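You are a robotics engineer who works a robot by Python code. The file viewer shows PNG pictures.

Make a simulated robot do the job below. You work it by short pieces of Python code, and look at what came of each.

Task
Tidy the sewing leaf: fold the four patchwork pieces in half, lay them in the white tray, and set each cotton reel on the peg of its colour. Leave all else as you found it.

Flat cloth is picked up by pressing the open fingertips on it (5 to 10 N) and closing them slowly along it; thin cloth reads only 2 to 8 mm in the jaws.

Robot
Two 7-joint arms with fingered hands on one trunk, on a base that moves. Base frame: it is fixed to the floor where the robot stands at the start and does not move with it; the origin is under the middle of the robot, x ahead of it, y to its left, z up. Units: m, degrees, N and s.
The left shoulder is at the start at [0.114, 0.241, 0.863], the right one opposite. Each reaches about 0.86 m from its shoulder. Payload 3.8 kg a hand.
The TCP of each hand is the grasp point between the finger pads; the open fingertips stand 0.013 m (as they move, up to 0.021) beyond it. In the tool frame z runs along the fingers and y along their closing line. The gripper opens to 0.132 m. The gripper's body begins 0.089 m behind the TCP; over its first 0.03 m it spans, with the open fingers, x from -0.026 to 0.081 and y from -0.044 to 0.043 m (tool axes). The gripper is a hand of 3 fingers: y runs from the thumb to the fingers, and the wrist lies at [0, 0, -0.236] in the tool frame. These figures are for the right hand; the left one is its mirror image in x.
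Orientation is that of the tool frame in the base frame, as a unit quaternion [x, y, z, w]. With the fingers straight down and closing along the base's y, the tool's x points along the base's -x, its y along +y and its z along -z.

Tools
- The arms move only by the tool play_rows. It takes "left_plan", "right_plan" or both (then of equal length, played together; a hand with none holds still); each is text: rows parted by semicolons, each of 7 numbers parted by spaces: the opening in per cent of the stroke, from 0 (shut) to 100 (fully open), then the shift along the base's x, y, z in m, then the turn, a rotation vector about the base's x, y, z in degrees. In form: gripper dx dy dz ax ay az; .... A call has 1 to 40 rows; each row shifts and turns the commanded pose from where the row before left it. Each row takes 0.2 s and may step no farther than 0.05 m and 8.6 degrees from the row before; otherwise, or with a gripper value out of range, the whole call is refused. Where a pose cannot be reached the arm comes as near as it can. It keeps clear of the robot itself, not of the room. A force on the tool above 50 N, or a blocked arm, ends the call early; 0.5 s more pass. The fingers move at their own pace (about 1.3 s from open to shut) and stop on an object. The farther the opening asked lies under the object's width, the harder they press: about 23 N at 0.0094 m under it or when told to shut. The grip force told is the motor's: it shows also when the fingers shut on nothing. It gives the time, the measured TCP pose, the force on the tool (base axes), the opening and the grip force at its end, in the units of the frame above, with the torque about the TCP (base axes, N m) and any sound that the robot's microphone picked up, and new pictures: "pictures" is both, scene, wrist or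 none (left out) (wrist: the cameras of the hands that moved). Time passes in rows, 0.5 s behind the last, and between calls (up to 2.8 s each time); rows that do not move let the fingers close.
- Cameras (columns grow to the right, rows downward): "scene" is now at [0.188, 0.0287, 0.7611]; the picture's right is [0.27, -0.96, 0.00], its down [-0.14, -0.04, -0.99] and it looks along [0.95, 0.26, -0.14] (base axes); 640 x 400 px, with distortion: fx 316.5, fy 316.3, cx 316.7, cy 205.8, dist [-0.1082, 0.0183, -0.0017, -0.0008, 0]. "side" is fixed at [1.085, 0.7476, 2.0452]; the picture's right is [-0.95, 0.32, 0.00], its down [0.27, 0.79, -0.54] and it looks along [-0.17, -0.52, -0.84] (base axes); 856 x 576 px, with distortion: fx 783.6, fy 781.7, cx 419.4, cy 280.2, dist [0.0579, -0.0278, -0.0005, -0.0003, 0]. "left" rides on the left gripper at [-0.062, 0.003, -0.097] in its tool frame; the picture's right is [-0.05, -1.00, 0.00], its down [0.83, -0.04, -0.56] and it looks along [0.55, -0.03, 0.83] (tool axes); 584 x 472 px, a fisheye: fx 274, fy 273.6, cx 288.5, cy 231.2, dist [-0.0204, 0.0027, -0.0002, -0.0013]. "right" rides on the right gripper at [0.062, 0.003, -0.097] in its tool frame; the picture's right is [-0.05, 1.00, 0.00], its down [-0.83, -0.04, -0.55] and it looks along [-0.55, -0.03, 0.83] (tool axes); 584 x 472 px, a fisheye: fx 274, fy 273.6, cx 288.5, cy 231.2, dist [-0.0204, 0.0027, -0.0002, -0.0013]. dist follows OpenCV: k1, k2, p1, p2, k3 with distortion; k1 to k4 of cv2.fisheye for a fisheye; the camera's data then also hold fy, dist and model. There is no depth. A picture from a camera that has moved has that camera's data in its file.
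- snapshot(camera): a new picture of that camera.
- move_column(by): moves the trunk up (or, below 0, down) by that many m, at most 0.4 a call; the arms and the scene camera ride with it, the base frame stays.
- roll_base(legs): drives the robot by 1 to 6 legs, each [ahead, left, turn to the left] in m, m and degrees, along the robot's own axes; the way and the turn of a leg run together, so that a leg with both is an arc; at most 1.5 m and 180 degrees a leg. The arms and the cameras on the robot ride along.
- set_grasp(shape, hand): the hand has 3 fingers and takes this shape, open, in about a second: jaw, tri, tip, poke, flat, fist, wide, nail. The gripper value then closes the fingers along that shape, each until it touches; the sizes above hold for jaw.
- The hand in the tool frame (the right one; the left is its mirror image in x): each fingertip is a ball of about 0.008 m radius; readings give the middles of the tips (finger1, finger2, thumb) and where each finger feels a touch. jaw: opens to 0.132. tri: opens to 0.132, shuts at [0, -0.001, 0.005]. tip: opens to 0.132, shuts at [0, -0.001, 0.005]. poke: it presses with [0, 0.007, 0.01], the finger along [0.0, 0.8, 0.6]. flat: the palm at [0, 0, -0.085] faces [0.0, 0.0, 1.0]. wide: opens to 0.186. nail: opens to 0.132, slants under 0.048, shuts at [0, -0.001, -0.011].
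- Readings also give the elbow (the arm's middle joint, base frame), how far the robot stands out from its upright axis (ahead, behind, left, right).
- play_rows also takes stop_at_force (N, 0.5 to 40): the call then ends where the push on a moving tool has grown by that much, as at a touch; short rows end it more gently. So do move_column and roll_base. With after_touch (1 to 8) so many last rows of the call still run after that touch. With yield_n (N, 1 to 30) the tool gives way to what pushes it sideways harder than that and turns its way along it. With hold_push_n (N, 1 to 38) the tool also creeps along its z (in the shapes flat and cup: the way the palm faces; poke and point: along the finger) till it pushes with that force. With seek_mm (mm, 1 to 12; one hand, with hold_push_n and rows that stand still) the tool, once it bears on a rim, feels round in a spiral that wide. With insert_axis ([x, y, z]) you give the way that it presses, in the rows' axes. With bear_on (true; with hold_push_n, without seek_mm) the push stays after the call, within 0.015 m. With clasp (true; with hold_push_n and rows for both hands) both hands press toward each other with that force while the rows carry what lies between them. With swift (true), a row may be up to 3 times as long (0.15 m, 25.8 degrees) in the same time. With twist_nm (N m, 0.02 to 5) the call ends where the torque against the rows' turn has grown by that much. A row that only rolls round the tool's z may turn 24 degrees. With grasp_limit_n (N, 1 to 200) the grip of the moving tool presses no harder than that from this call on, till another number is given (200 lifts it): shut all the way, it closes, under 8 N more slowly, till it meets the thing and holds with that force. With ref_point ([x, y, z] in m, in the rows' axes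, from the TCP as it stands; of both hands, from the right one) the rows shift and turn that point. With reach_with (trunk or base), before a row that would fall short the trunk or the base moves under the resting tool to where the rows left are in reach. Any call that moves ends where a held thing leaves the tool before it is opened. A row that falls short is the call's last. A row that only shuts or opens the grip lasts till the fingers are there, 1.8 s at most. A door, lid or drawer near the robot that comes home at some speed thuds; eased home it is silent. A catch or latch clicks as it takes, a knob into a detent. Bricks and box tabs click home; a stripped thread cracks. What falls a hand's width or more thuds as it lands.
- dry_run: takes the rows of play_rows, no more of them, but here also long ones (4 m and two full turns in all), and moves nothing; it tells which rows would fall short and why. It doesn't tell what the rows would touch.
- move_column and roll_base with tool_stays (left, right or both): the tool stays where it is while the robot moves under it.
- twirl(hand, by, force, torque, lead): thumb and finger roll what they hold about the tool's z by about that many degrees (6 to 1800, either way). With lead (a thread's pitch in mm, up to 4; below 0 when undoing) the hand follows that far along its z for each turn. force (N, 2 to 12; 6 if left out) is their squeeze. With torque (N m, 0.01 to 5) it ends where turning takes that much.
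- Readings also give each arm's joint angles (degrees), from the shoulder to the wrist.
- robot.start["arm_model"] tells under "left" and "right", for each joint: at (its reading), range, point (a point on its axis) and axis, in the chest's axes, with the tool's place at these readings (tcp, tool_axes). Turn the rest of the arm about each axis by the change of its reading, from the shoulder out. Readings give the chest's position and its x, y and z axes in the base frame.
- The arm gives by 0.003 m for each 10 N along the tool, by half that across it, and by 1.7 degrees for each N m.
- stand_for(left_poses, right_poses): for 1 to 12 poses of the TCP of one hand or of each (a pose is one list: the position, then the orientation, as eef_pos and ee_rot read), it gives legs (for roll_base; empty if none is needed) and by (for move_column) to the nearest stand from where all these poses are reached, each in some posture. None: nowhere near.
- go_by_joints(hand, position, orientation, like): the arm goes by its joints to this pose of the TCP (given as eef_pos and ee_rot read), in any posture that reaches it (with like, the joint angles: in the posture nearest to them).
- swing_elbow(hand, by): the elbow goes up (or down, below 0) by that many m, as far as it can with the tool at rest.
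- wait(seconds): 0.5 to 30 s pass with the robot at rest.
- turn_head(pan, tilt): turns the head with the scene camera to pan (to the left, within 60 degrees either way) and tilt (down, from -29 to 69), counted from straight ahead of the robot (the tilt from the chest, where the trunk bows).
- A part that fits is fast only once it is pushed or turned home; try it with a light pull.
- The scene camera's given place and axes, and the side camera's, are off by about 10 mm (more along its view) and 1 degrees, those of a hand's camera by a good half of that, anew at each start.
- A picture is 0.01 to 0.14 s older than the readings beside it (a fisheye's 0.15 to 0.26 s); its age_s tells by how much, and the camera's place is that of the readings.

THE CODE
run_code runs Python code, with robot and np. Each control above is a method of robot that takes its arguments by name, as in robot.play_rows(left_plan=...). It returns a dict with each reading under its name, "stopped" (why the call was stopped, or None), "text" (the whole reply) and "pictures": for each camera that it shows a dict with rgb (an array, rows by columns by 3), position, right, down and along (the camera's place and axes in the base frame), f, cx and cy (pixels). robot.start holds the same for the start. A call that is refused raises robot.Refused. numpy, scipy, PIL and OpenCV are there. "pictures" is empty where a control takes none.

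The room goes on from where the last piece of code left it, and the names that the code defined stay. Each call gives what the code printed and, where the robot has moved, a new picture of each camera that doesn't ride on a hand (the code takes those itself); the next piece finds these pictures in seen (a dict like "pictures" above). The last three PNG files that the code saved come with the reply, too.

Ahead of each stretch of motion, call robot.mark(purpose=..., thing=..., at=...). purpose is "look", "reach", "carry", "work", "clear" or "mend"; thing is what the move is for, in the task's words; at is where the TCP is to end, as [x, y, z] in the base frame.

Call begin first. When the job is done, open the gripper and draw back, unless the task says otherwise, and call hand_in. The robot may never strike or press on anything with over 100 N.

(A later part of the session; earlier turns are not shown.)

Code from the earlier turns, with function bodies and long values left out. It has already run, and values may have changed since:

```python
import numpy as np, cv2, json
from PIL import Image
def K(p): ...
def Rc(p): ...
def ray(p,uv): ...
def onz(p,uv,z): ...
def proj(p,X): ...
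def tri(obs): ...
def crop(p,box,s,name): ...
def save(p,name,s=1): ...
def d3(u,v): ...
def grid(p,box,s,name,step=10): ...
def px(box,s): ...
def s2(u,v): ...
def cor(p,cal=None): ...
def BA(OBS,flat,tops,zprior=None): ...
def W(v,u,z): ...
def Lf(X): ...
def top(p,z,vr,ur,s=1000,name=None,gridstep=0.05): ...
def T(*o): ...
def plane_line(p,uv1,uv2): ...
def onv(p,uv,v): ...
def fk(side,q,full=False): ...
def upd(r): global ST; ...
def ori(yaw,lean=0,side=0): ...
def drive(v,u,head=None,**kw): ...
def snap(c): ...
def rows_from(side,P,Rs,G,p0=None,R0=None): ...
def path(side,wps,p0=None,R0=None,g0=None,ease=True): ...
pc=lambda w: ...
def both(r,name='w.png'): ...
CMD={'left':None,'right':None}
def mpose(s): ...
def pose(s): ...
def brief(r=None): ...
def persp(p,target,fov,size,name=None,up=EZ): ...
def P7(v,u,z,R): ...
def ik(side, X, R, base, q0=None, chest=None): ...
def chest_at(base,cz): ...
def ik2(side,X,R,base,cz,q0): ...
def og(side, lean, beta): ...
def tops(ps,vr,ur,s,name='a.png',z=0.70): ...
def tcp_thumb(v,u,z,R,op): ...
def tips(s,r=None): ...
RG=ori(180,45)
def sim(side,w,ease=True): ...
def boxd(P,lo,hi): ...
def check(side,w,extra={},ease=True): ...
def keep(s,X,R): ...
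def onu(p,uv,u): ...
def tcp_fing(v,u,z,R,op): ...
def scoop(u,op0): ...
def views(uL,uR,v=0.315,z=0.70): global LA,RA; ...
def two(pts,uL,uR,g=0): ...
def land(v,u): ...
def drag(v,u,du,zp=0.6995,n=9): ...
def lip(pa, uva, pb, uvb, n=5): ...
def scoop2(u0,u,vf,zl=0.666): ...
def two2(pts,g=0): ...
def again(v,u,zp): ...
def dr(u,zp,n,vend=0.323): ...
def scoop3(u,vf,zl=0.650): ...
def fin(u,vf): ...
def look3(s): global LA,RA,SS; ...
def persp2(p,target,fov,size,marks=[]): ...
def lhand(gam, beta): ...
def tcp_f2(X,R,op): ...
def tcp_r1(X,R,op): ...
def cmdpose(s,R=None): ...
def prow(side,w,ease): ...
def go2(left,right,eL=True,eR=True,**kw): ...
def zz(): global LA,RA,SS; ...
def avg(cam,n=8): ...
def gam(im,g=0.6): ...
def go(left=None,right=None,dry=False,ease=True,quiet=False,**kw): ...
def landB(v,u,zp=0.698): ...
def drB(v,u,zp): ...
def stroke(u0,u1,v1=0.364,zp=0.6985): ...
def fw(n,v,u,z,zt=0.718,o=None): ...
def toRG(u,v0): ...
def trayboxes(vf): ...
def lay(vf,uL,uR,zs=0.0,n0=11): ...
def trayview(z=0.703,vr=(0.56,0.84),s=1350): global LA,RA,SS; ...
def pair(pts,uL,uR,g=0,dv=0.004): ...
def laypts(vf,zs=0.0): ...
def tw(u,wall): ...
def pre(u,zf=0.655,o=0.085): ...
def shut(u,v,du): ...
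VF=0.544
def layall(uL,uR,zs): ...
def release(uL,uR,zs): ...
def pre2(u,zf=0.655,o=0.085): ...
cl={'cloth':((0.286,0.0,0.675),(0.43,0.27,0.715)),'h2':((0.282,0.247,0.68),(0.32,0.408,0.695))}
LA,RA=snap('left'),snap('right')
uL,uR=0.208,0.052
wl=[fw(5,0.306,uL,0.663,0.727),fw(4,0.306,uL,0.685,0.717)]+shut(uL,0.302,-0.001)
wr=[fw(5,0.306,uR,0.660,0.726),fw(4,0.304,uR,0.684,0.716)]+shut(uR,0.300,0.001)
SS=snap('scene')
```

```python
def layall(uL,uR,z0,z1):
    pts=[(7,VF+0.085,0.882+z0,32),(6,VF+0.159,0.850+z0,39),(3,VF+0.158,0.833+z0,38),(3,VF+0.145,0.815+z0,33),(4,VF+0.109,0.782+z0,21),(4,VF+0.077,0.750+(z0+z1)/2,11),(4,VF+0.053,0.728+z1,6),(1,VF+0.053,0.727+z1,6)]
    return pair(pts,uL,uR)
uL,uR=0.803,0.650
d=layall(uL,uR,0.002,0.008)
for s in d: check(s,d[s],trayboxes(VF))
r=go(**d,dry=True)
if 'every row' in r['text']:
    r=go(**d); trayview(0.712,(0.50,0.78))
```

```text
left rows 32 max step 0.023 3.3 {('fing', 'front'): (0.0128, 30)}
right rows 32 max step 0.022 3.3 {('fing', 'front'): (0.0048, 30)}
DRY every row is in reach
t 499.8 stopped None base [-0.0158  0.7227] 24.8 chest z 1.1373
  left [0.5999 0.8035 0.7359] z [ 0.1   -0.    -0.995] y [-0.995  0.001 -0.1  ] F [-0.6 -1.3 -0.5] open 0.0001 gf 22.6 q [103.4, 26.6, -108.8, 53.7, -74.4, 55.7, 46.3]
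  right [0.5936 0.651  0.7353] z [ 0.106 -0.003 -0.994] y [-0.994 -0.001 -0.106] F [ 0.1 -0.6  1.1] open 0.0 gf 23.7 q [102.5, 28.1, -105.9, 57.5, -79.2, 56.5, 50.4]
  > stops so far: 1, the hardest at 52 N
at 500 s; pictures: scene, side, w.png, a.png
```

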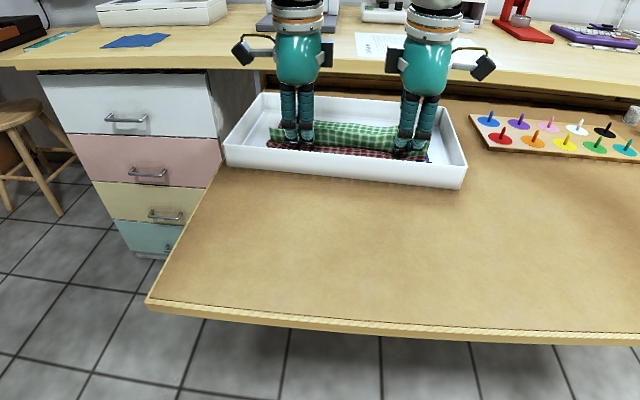

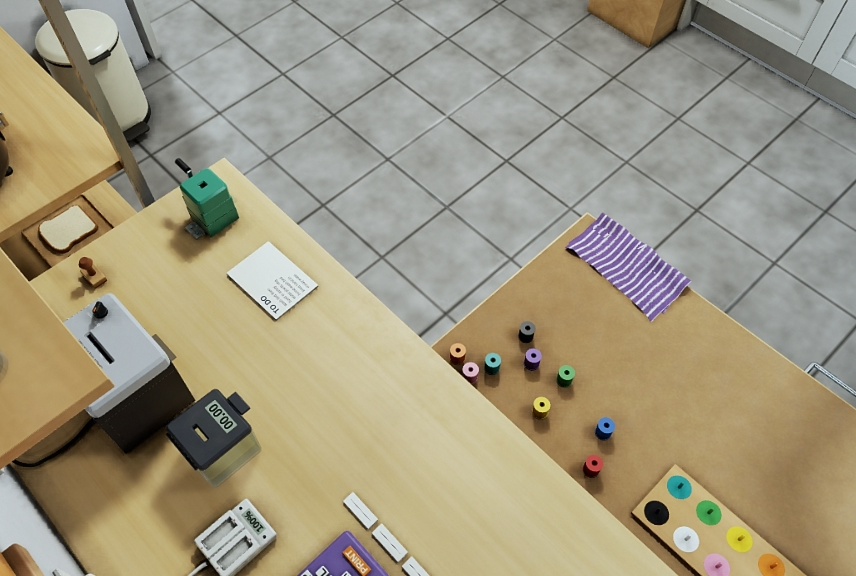

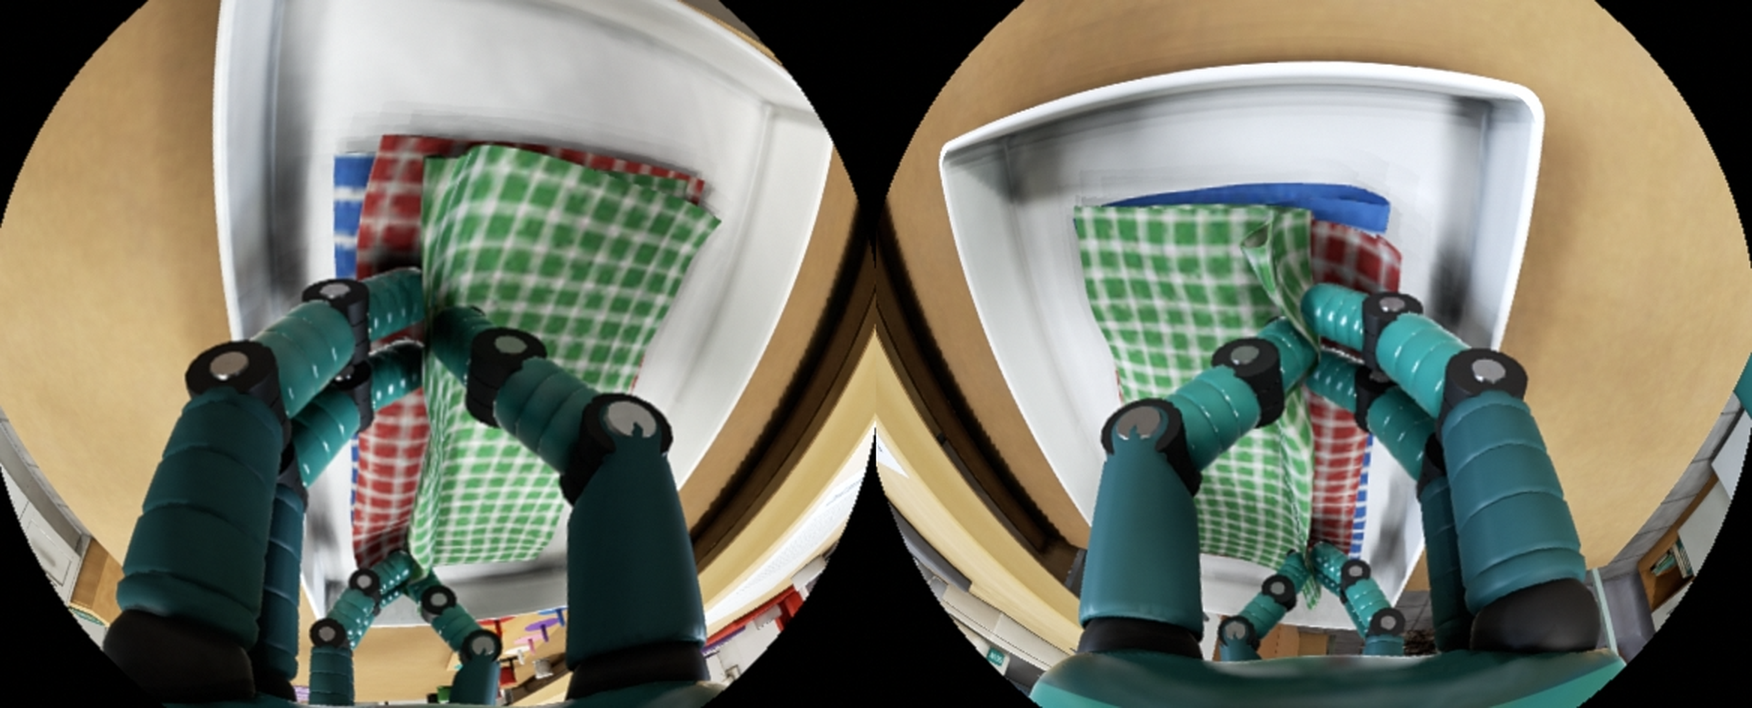

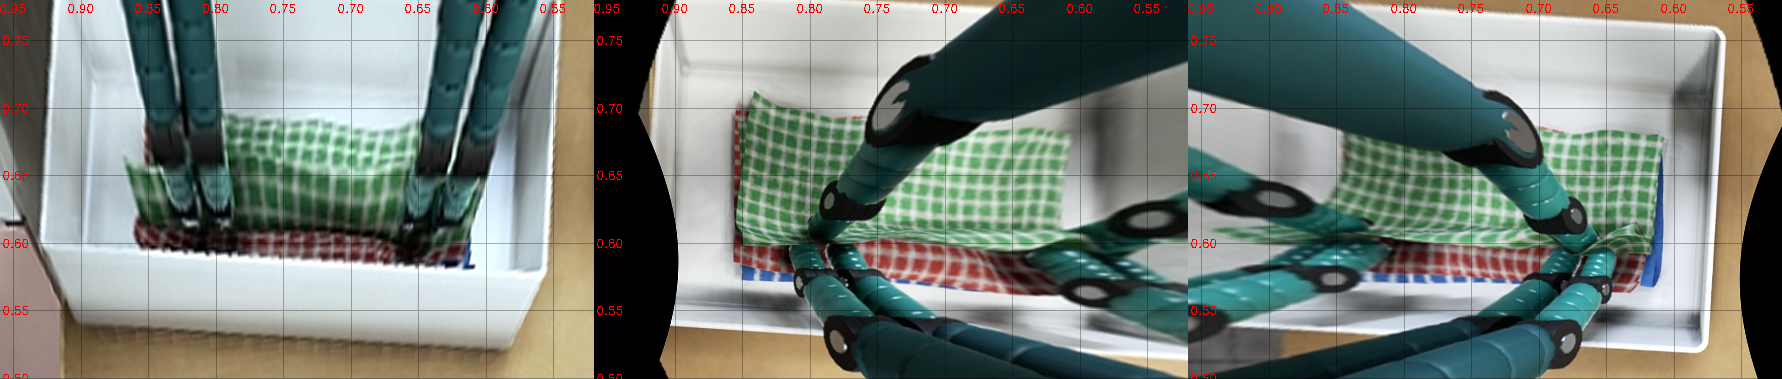

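```python
d=release(uL,uR,0.008)
robot.mark(purpose='clear',thing='green patchwork piece',at=list(W(VF+0.026,uR,0.788)))
r=go(**d); trayview(0.712,(0.50,0.78))
```

```text
t 502.4 stopped None base [-0.0158  0.7228] 24.8 chest z 1.1376
  left [0.5793 0.8052 0.7886] z [ 0.172 -0.003 -0.985] y [-0.985  0.002 -0.172] F [-0.5  0.8  0.4] open 0.0273 gf 0.0 q [112.8, 34.6, -113.9, 73.8, -78.8, 50.9, 60.1]
  right [0.5703 0.6511 0.7888] z [ 0.171  0.006 -0.985] y [-0.985  0.003 -0.171] F [-0.5  0.2 -0.3] open 0.0271 gf 0.0 q [111.0, 36.1, -109.7, 76.7, -83.7, 53.4, 63.7]
  > stops so far: 1, the hardest at 52 N
at 502 s; pictures: scene, side, w.png, a.png
```

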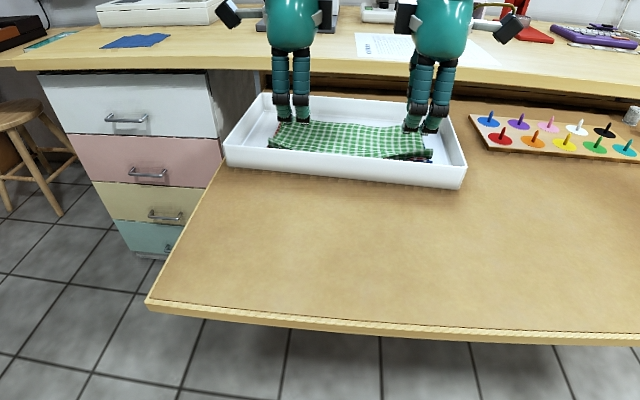

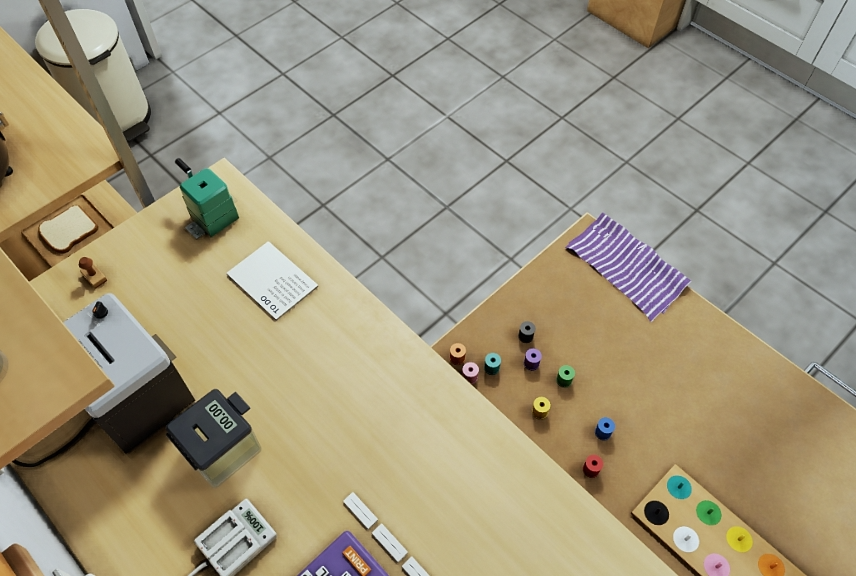

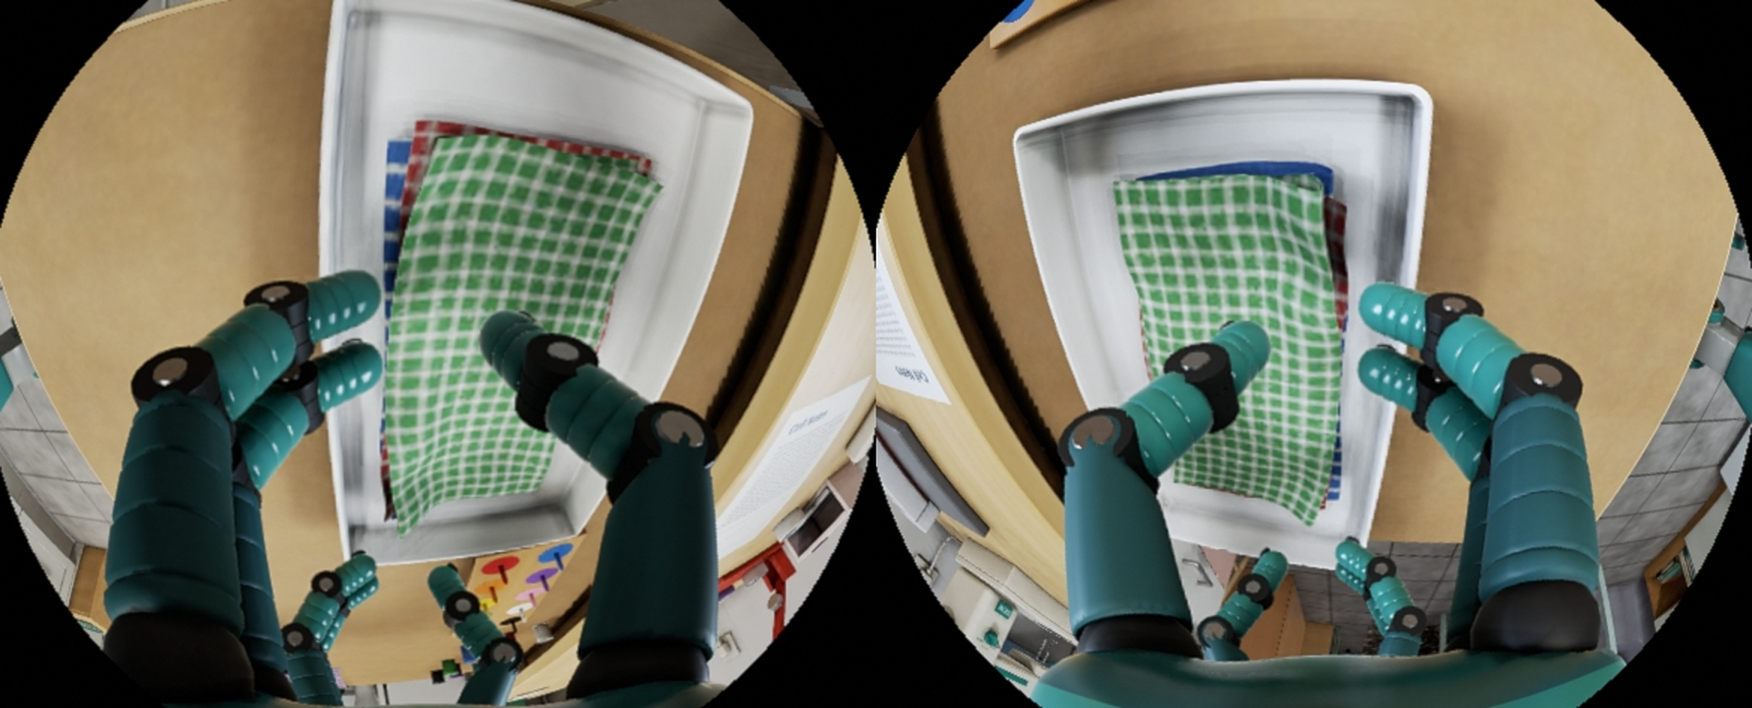

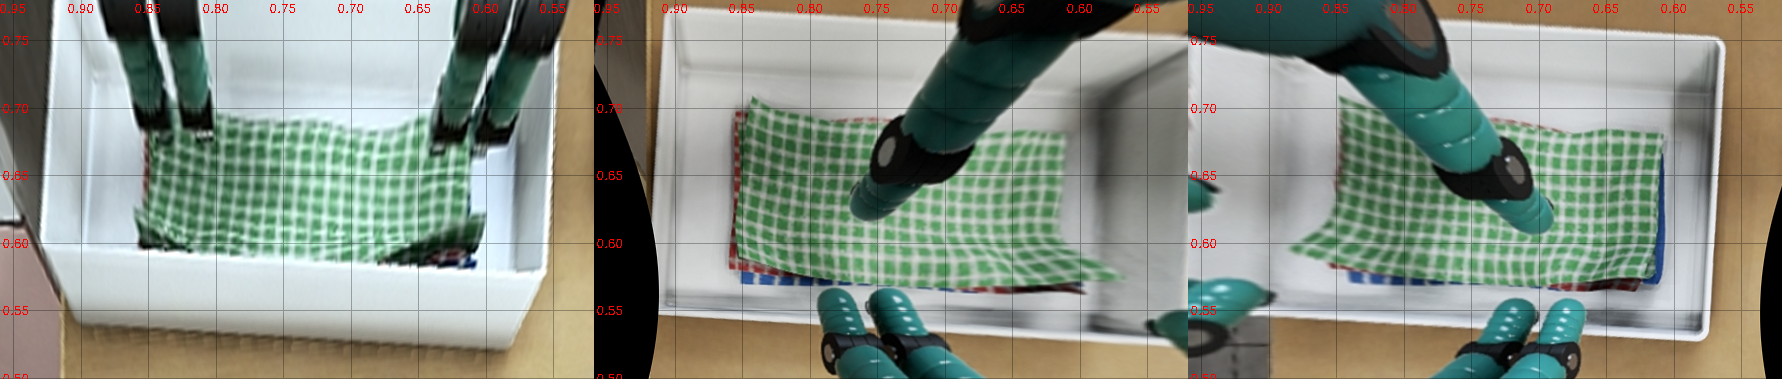

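```python
robot.mark(purpose='reach',thing='purple patchwork piece',at=list(W(0.303,-0.205,0.702)))
r=drive(-0.142,-0.126); CMD.update(left=None,right=None)
SS=snap('scene'); LA,RA=snap('left'),snap('right'); SD=snap('side')
Image.fromarray(np.vstack([np.hstack([top(p,0.70,(0.26,0.48),(-0.29,0.04),2400) for p in pp]) for pp in ((SS,SD),(LA,RA))])).save('b.png'); brief()
P0=(SS,LA,RA,SD)
```

```text
t 510.3 stopped None base [-0.1417 -0.1229] 25.0 chest z 1.137
  left [ 0.4547 -0.0403  0.7897] z [ 0.171 -0.001 -0.985] y [-0.985 -0.002 -0.171] F [0.5 0.2 0.6] open 0.0273 gf 0.0 q [112.8, 34.6, -113.8, 73.8, -78.7, 51.0, 60.0]
  right [ 0.4441 -0.1945  0.7895] z [ 0.171  0.003 -0.985] y [-0.985 -0.001 -0.171] F [ 0.1 -0.2 -0.4] open 0.0271 gf 0.0 q [111.0, 36.1, -109.7, 76.7, -83.7, 53.4, 63.7]
  > stops so far: 1, the hardest at 52 N
at 510 s; pictures: scene, side, b.png
```

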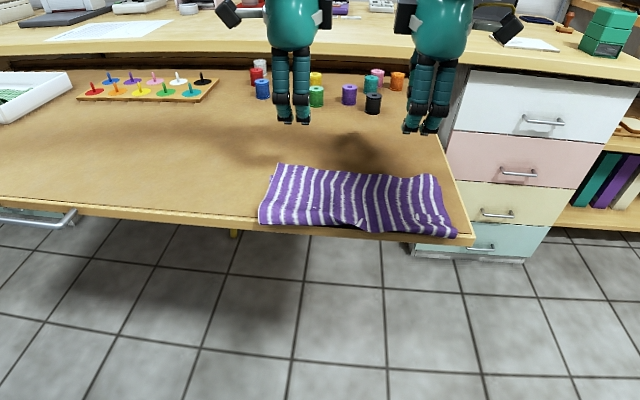

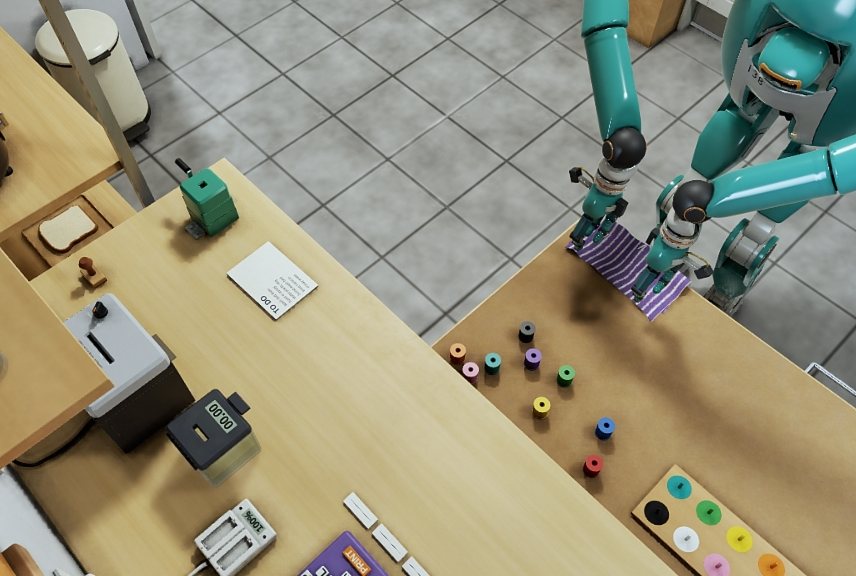

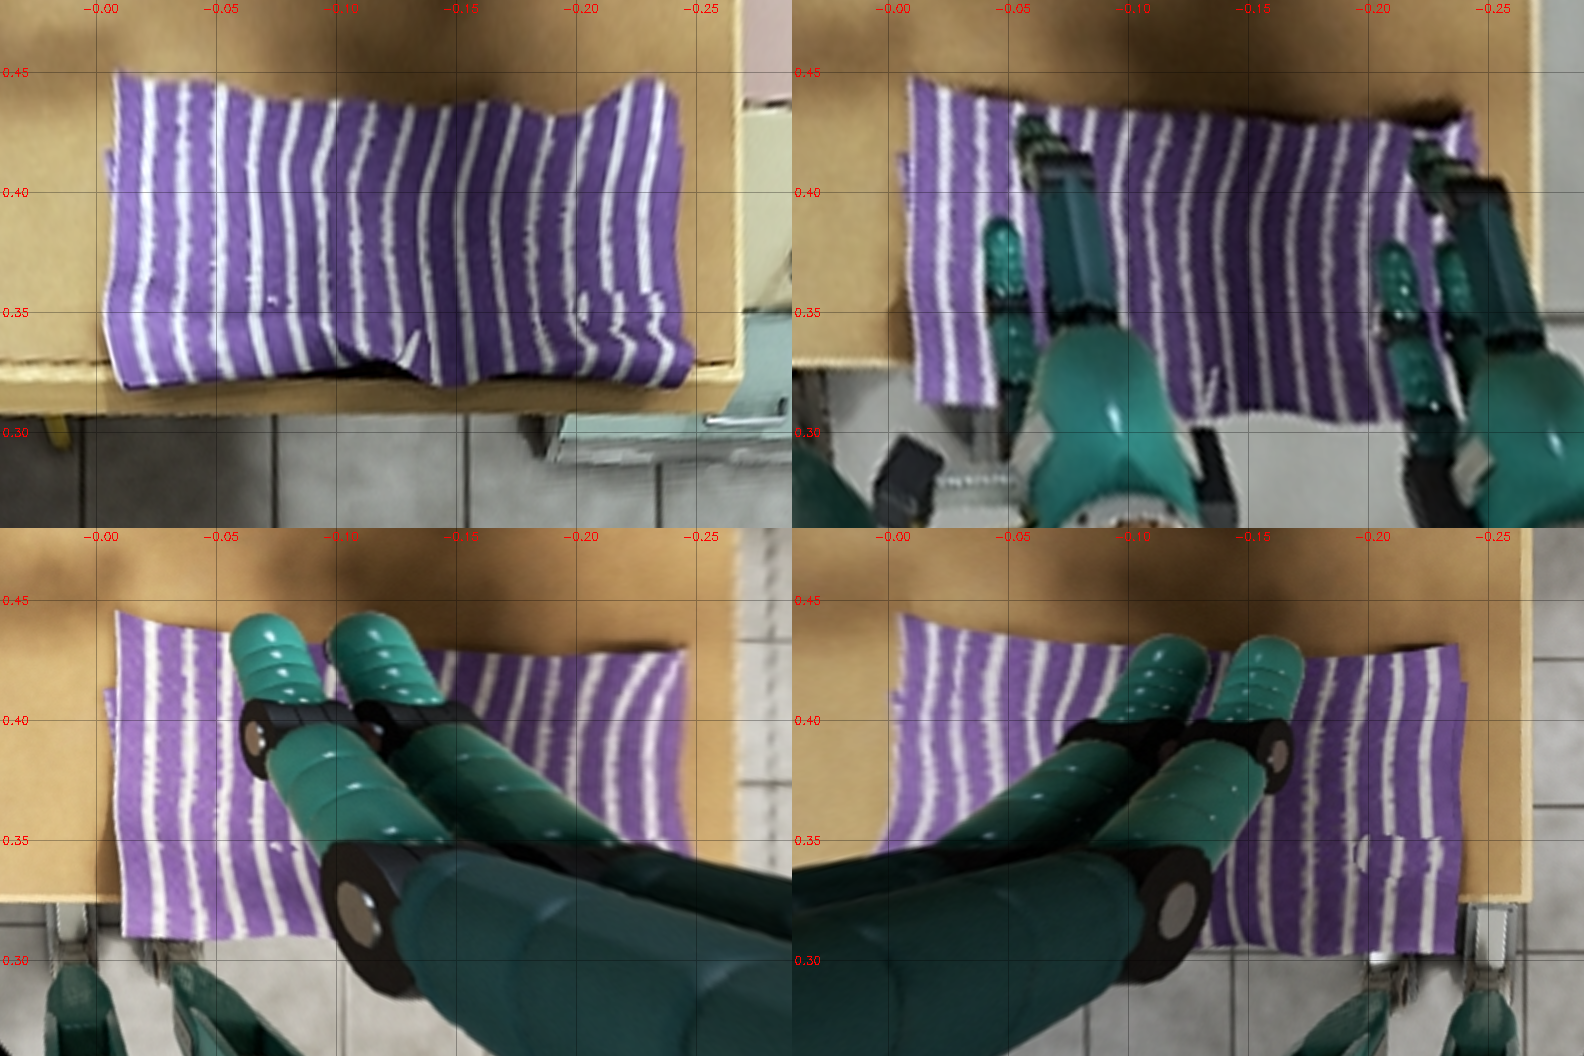

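```python
uL,uR=-0.046,-0.203; o4=0.112
def evn(u,v0,dv): return [(12,tcp_thumb(0.356,u,0.805,RG,o4),RG,pc(o4-0.004)),(7,tcp_thumb(v0,u,0.722,RG,o4),RG,pc(o4)),(5,tcp_thumb(v0,u,0.7015,RG,o4),RG,None),(8,tcp_thumb(v0-dv,u,0.7015,RG,o4),RG,None),(4,tcp_thumb(v0-dv,u,0.726,RG,o4),RG,None)]
wl,wr=evn(uL,0.378,0.027),evn(uR,0.378,0.016)
cl={'cloth':((0.300,-0.25,0.69),(0.43,0.0,0.718))}
check('left',wl,cl); check('right',wr,cl); r=go(left=wl,right=wr,dry=True)
robot.mark(purpose='work',thing='purple patchwork piece',at=list(W(*wr[-1][1])))
if 'every row' in r['text']: r=go(left=wl,right=wr)
SS=snap('scene'); LA,RA=snap('left'),snap('right'); SD=snap('side')
Image.fromarray(np.hstack([top(p,0.70,(0.26,0.48),(-0.29,0.04),2400) for p in (SS,SD)])).save('b.png')
Image.fromarray(np.hstack([LA['rgb'],RA['rgb']])).resize((1752,708),Image.LANCZOS).save('w.png'); views(uL,uR,0.305,0.70)
```

```text
left rows 36 max step 0.018 4.4 {('fing', 'cloth'): (0.0115, 8), ('thumb', 'leaf'): (-0.0059, 23), ('thumb', 'cloth'): (-0.009, 23)}
right rows 36 max step 0.017 4.4 {('fing', 'cloth'): (0.0121, 8), ('thumb', 'leaf'): (-0.0059, 23), ('thumb', 'cloth'): (-0.009, 23)}
DRY every row is in reach
t 518.0 stopped None base [-0.1418 -0.123 ] 25.0 chest z 1.1375
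  left [ 0.302  -0.0473  0.6831] z [ 0.708  0.    -0.706] y [-0.706  0.007 -0.708] F [-1.   0.2 -0.7] open 0.1101 gf 0.0 q [99.8, 22.9, -130.1, 111.2, -162.4, 78.0, 147.2]
  right [ 0.3129 -0.2032  0.685 ] z [ 0.707  0.001 -0.707] y [-0.707 -0.001 -0.707] F [0.6 0.5 0.1] open 0.1108 gf 0.0 q [98.6, 26.1, -128.4, 110.8, -163.4, 76.8, 144.6]
  > stops so far: 1, the hardest at 52 N
at 518 s; pictures: scene, side, b.png, w.png, a.png
```

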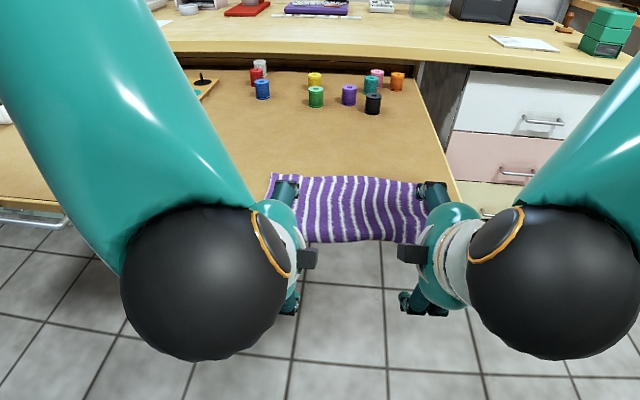

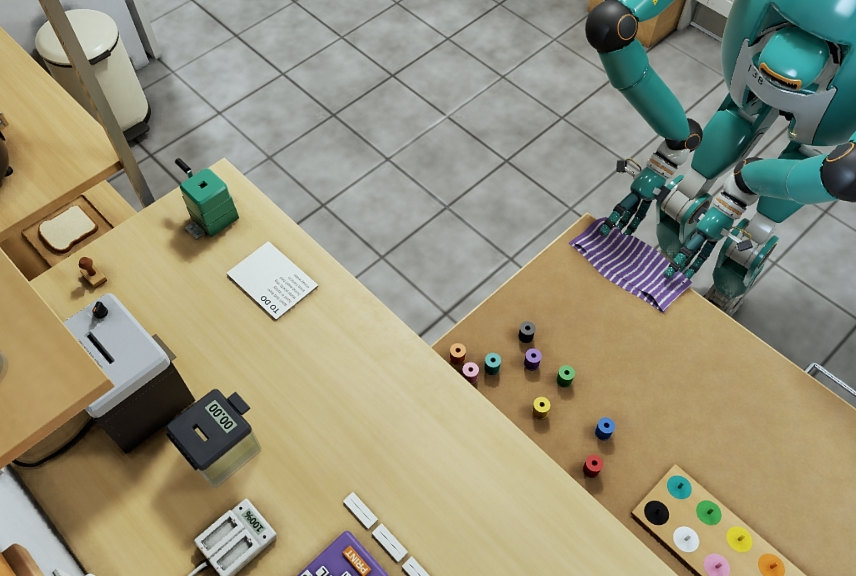

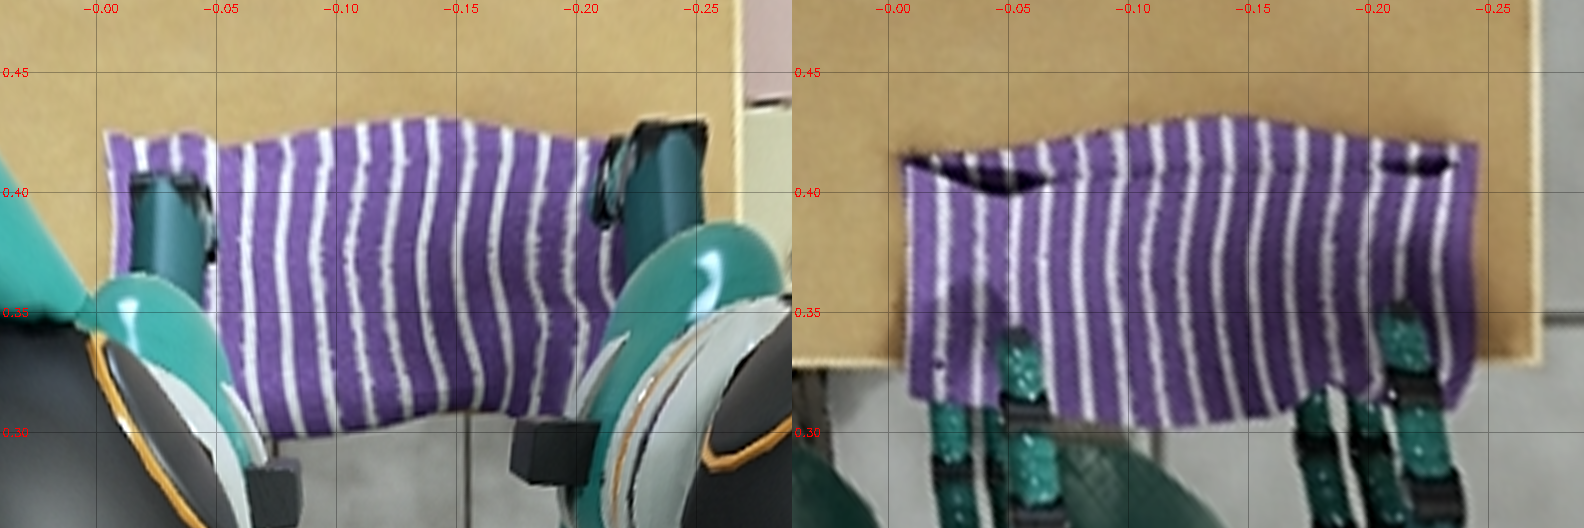

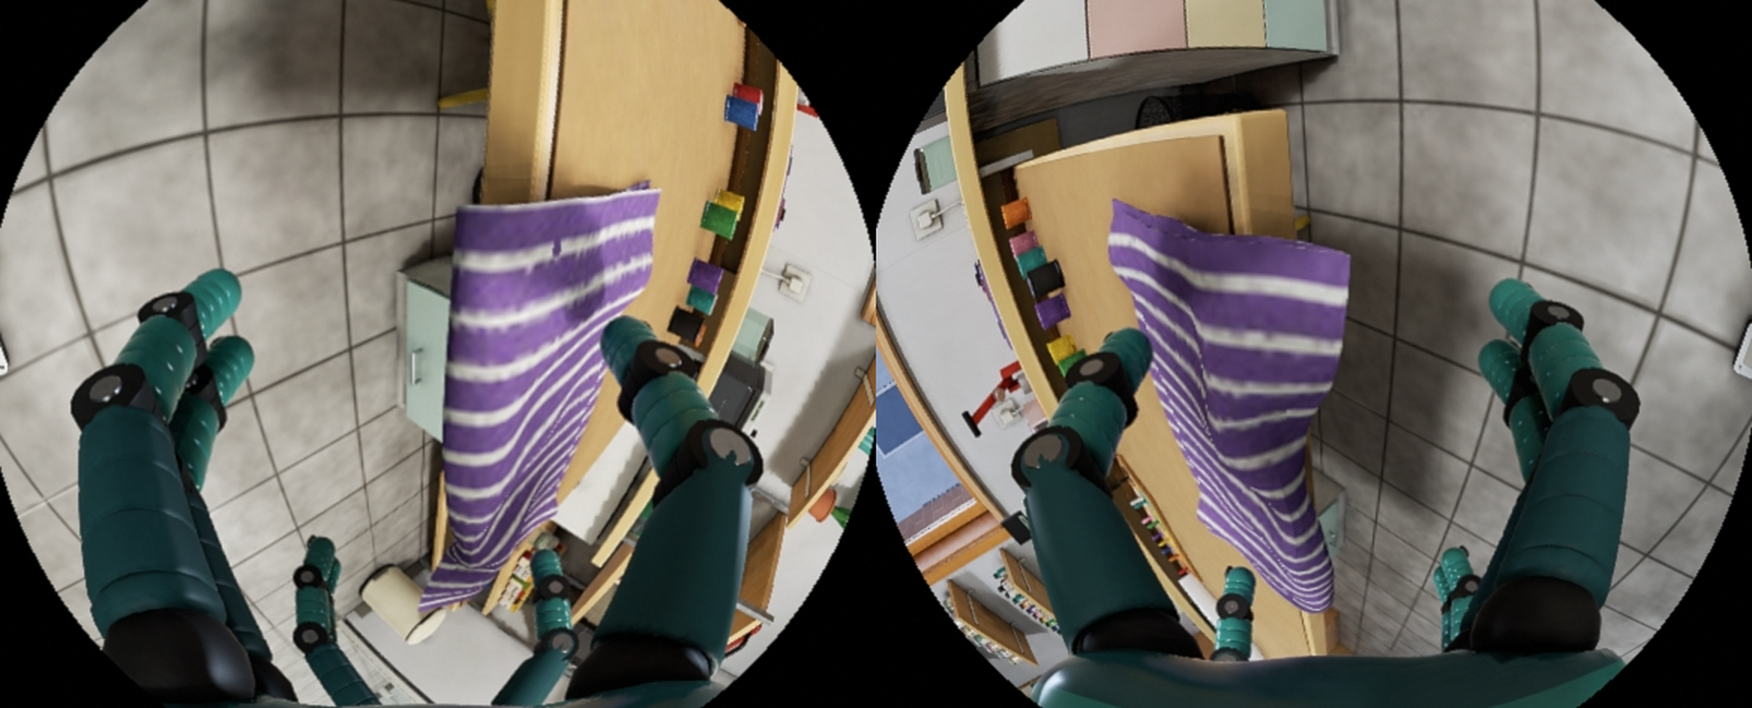

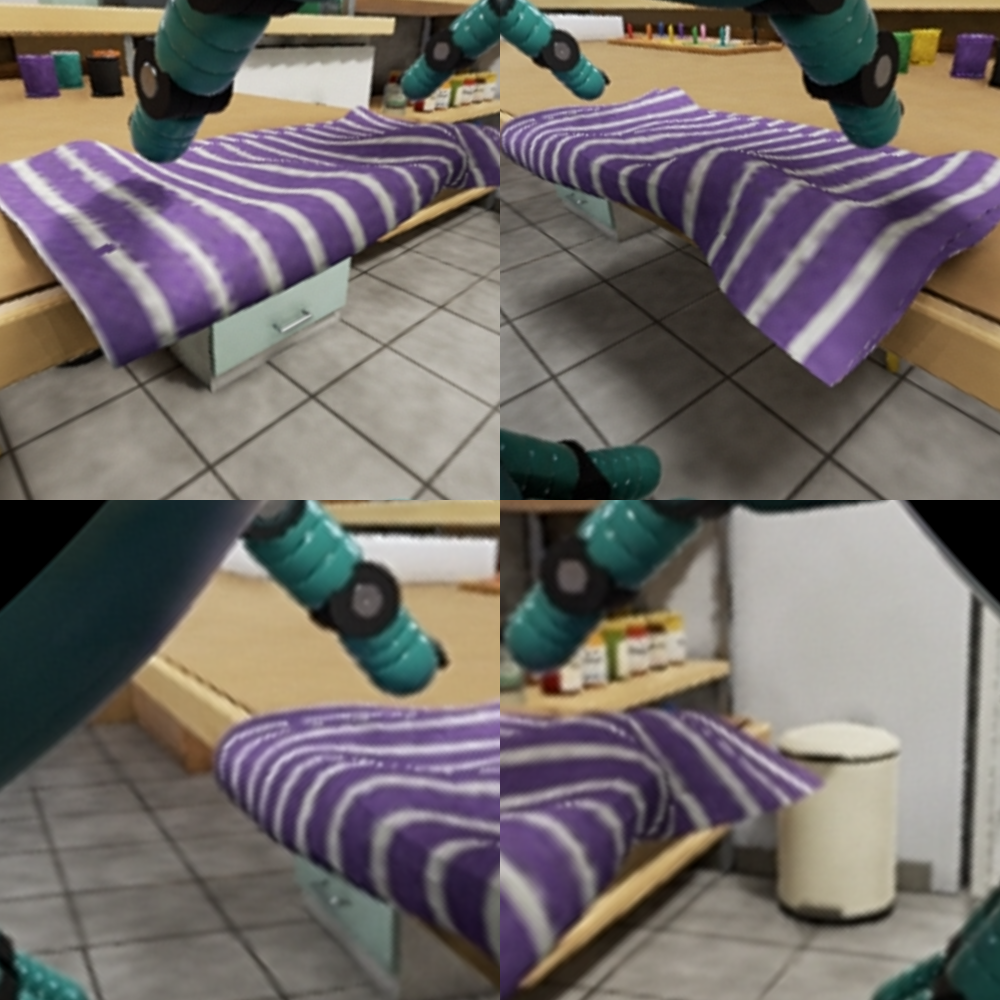

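```python
eL=np.array([(457,207),(451,290),(446,380),(443,450),(447,520),(441,565),(430,580),(418,610)])/1.5
eR=(np.array([(1350,256),(1345,330),(1332,385),(1308,440),(1312,490),(1328,550),(1334,590),(1326,610)])-[876,0])/1.5
print(T((LA,eL[0]),(RA,eR[-1])),T((LA,eL[-1]),(RA,eR[0])))
lip(LA,eL[1:-1],RA,eR); lip(RA,eR[1:-1],LA,eL)
print('side',[np.round(Lf(onz(cor(SD),proj(cor(SD),W(v,u,0.70)),z))[0],3) for v,u in((0.312,-0.03),(0.310,-0.23)) for z in (0.69,0.68)])
```

```text
(array([ 0.3037, -0.0084,  0.6882]), [array([6. , 0.3]), array([ 2.2, -0.2])]) (array([ 0.2957, -0.2358,  0.6849]), [array([-0.5,  0. ]), array([-1.1,  0. ])])
[300.6667 193.3333] [ 0.3243 -0.0434  0.6674] 0.1
[297.3333 253.3333] [ 0.3092 -0.0645  0.681 ] 0.0
[295.3333 300.    ] [ 0.2929 -0.0724  0.696 ] 0.0
[298.     346.6667] [ 0.2858 -0.0907  0.7059] 0.0
[294.     376.6667] [ 0.2814 -0.1108  0.7093] 0.1
[286.6667 386.6667] [ 0.3018 -0.1916  0.6876] 0.2
[312.6667 220.    ] [ 0.2941 -0.2181  0.6882] 0.1
[304.     256.6667] [ 0.299  -0.1983  0.6881] 0.0
[288.     293.3333] [ 0.3189 -0.1561  0.6808] 0.6
[290.6667 326.6667] [ 0.3107 -0.1387  0.6882] 1.9
[301.3333 366.6667] [ 0.319  -0.0541  0.6722] 0.0
[305.3333 393.3333] [ 0.2809 -0.118   0.7079] 0.1
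side [array([ 0.305, -0.032,  0.69 ]), array([ 0.297, -0.034,  0.68 ]), array([ 0.303, -0.233,  0.69 ]), array([ 0.295, -0.237,  0.68 ])]
at 518 s; pictures: none, as the robot has not moved
```

```python
uL,uR=-0.046,-0.209
wl=[fw(6,0.313,uL,0.660,0.726),fw(2,0.311,uL,0.671,0.722),fw(3,0.306,uL,0.685,0.713)]+shut(uL,0.303,-0.001)
wr=[fw(6,0.310,uR,0.659,0.728),fw(2,0.309,uR,0.671,0.724),fw(3,0.305,uR,0.685,0.717)]+shut(uR,0.301,0.001)
check('left',wl); check('right',wr)
robot.mark(purpose='reach',thing='purple patchwork piece',at=list(W(0.302,uR,0.701)))
r=go(left=wl,right=wr,quiet=True); print(tips('left'),tips('right'))
views(uL,uR,0.305,0.70); import shutil; shutil.copy('a.png','b.png')
robot.mark(purpose='carry',thing='purple patchwork piece',at=list(W(0.39,uR,0.888)))
r=go(**two2([(5,0.296,-0.048,-0.207,0.726,44)]),ease=False,stop_at_force=8)
views(uL,uR,0.305,0.72)
```

```text
left rows 19 max step 0.01 0.0 {('fing', 'leaf'): (0.0049, 8), ('thumb', 'leaf'): (-0.0014, 13)}
right rows 19 max step 0.007 0.0 {('fing', 'leaf'): (0.0062, 8), ('thumb', 'leaf'): (-0.0007, 13)}
[[ 0.3021 -0.0349  0.691 ]
 [ 0.3036 -0.0582  0.6928]
 [ 0.3105 -0.0464  0.7028]] [[ 0.2973 -0.2198  0.6922]
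 [ 0.2967 -0.1951  0.6924]
 [ 0.3062 -0.2079  0.706 ]]
t 523.8 stopped None base [-0.1418 -0.123 ] 25.0 chest z 1.136
  left [ 0.2961 -0.0491  0.7257] z [ 0.698 -0.001 -0.716] y [-0.716  0.002 -0.698] F [-0.5  0.3 -0.4] open 0.0 gf 23.6 q [105.9, 25.7, -128.2, 119.1, -158.0, 79.4, 146.9]
  right [ 0.2973 -0.2063  0.7266] z [ 0.694  0.006 -0.72 ] y [-0.72   0.001 -0.694] F [ 0.4  0.2 -0.2] open 0.0122 gf 23.2 q [103.3, 30.0, -126.6, 120.7, -160.7, 80.3, 144.3]
  > stops so far: 1, the hardest at 52 N
at 524 s; pictures: scene, side, b.png, a.png
```

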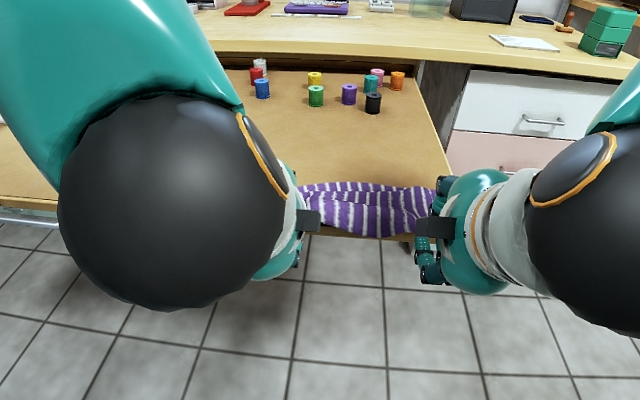

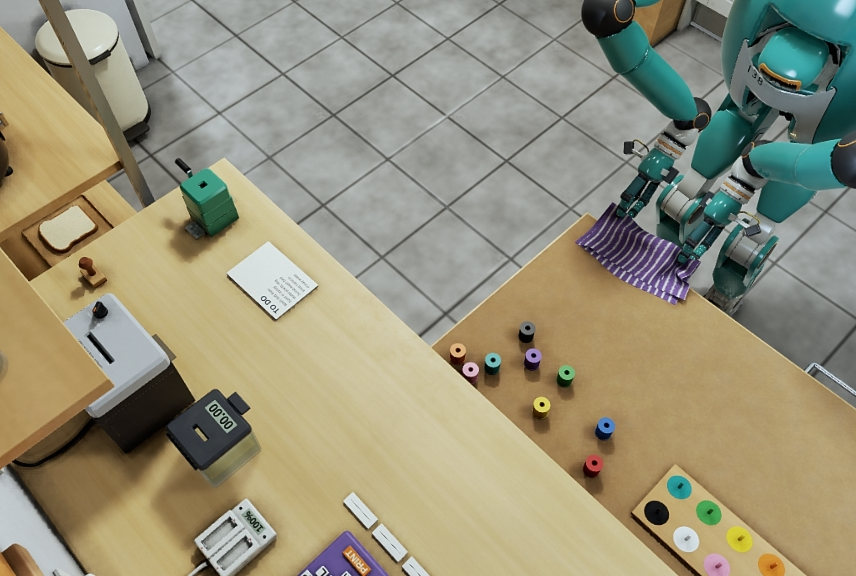

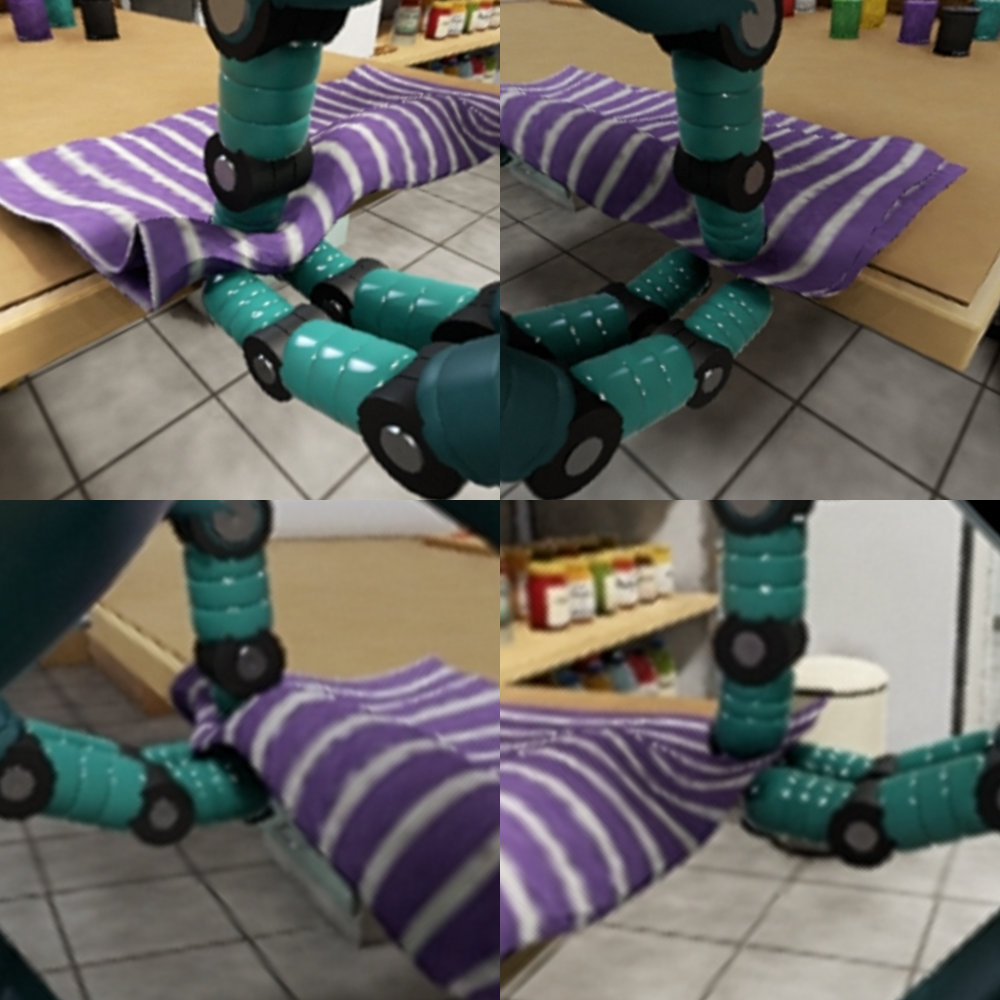

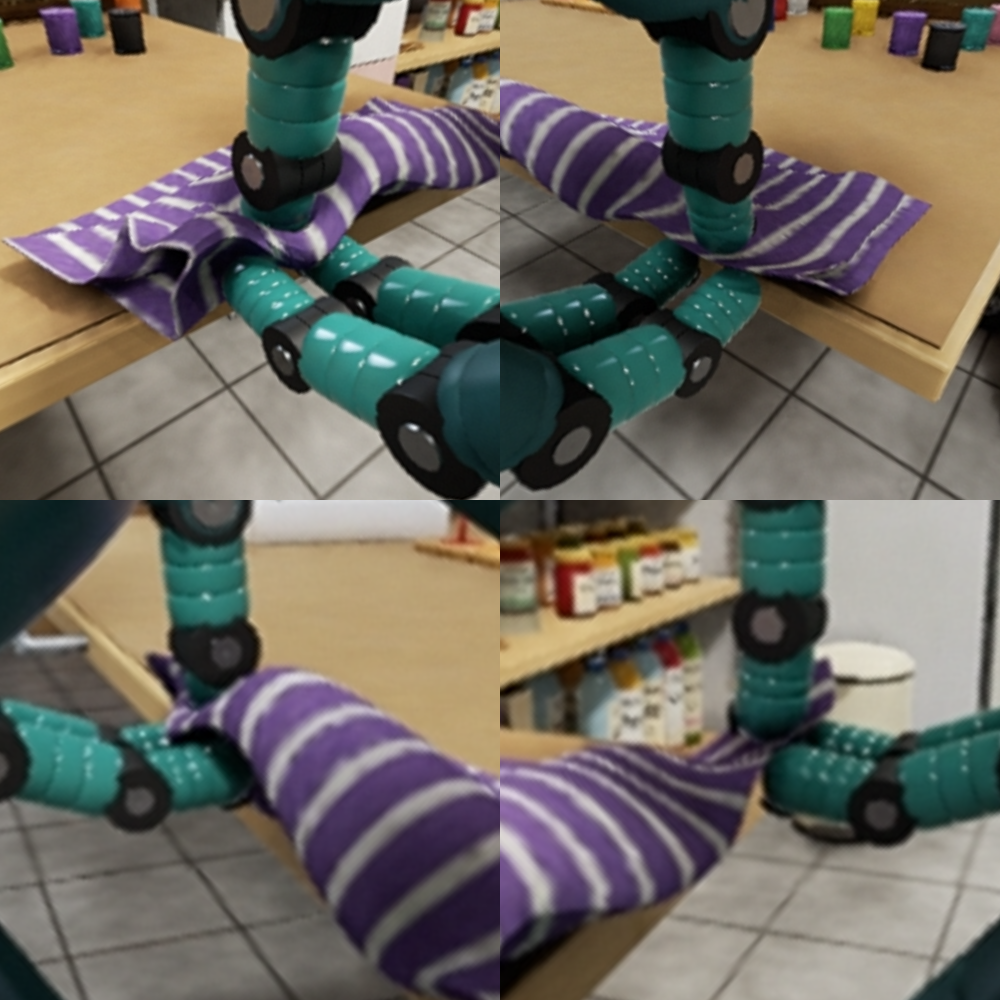

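```python
r=go(**two2([(7,0.338,-0.047,-0.207,0.80,34),(7,0.39,-0.046,-0.208,0.890,25)]))
SS=snap('scene'); LA,RA=snap('left'),snap('right'); SD=snap('side')
Image.fromarray(np.hstack([LA['rgb'],RA['rgb']])).resize((1752,708),Image.LANCZOS).save('w.png')
Image.fromarray(np.hstack([persp(SS,W(0.40,-0.125,0.82),42,700),persp(SD,W(0.40,-0.125,0.82),12,700)])).save('a.png')
```

```text
t 530.0 stopped None base [-0.1418 -0.123 ] 25.0 chest z 1.1369
  left [ 0.3897 -0.0476  0.8895] z [ 0.423 -0.002 -0.906] y [-0.906  0.001 -0.423] F [-0.3 -0.4 -0.9] open 0.0 gf 22.7 q [133.0, 43.5, -122.2, 109.7, -103.4, 47.1, 98.9]
  right [ 0.3922 -0.2073  0.8905] z [ 0.427  0.    -0.904] y [-0.904  0.003 -0.427] F [-0.9 -0.6  0. ] open 0.01 gf 22.7 q [131.2, 46.6, -120.6, 110.8, -105.1, 49.2, 98.4]
  > stops so far: 1, the hardest at 52 N
at 530 s; pictures: scene, side, w.png, a.png
```

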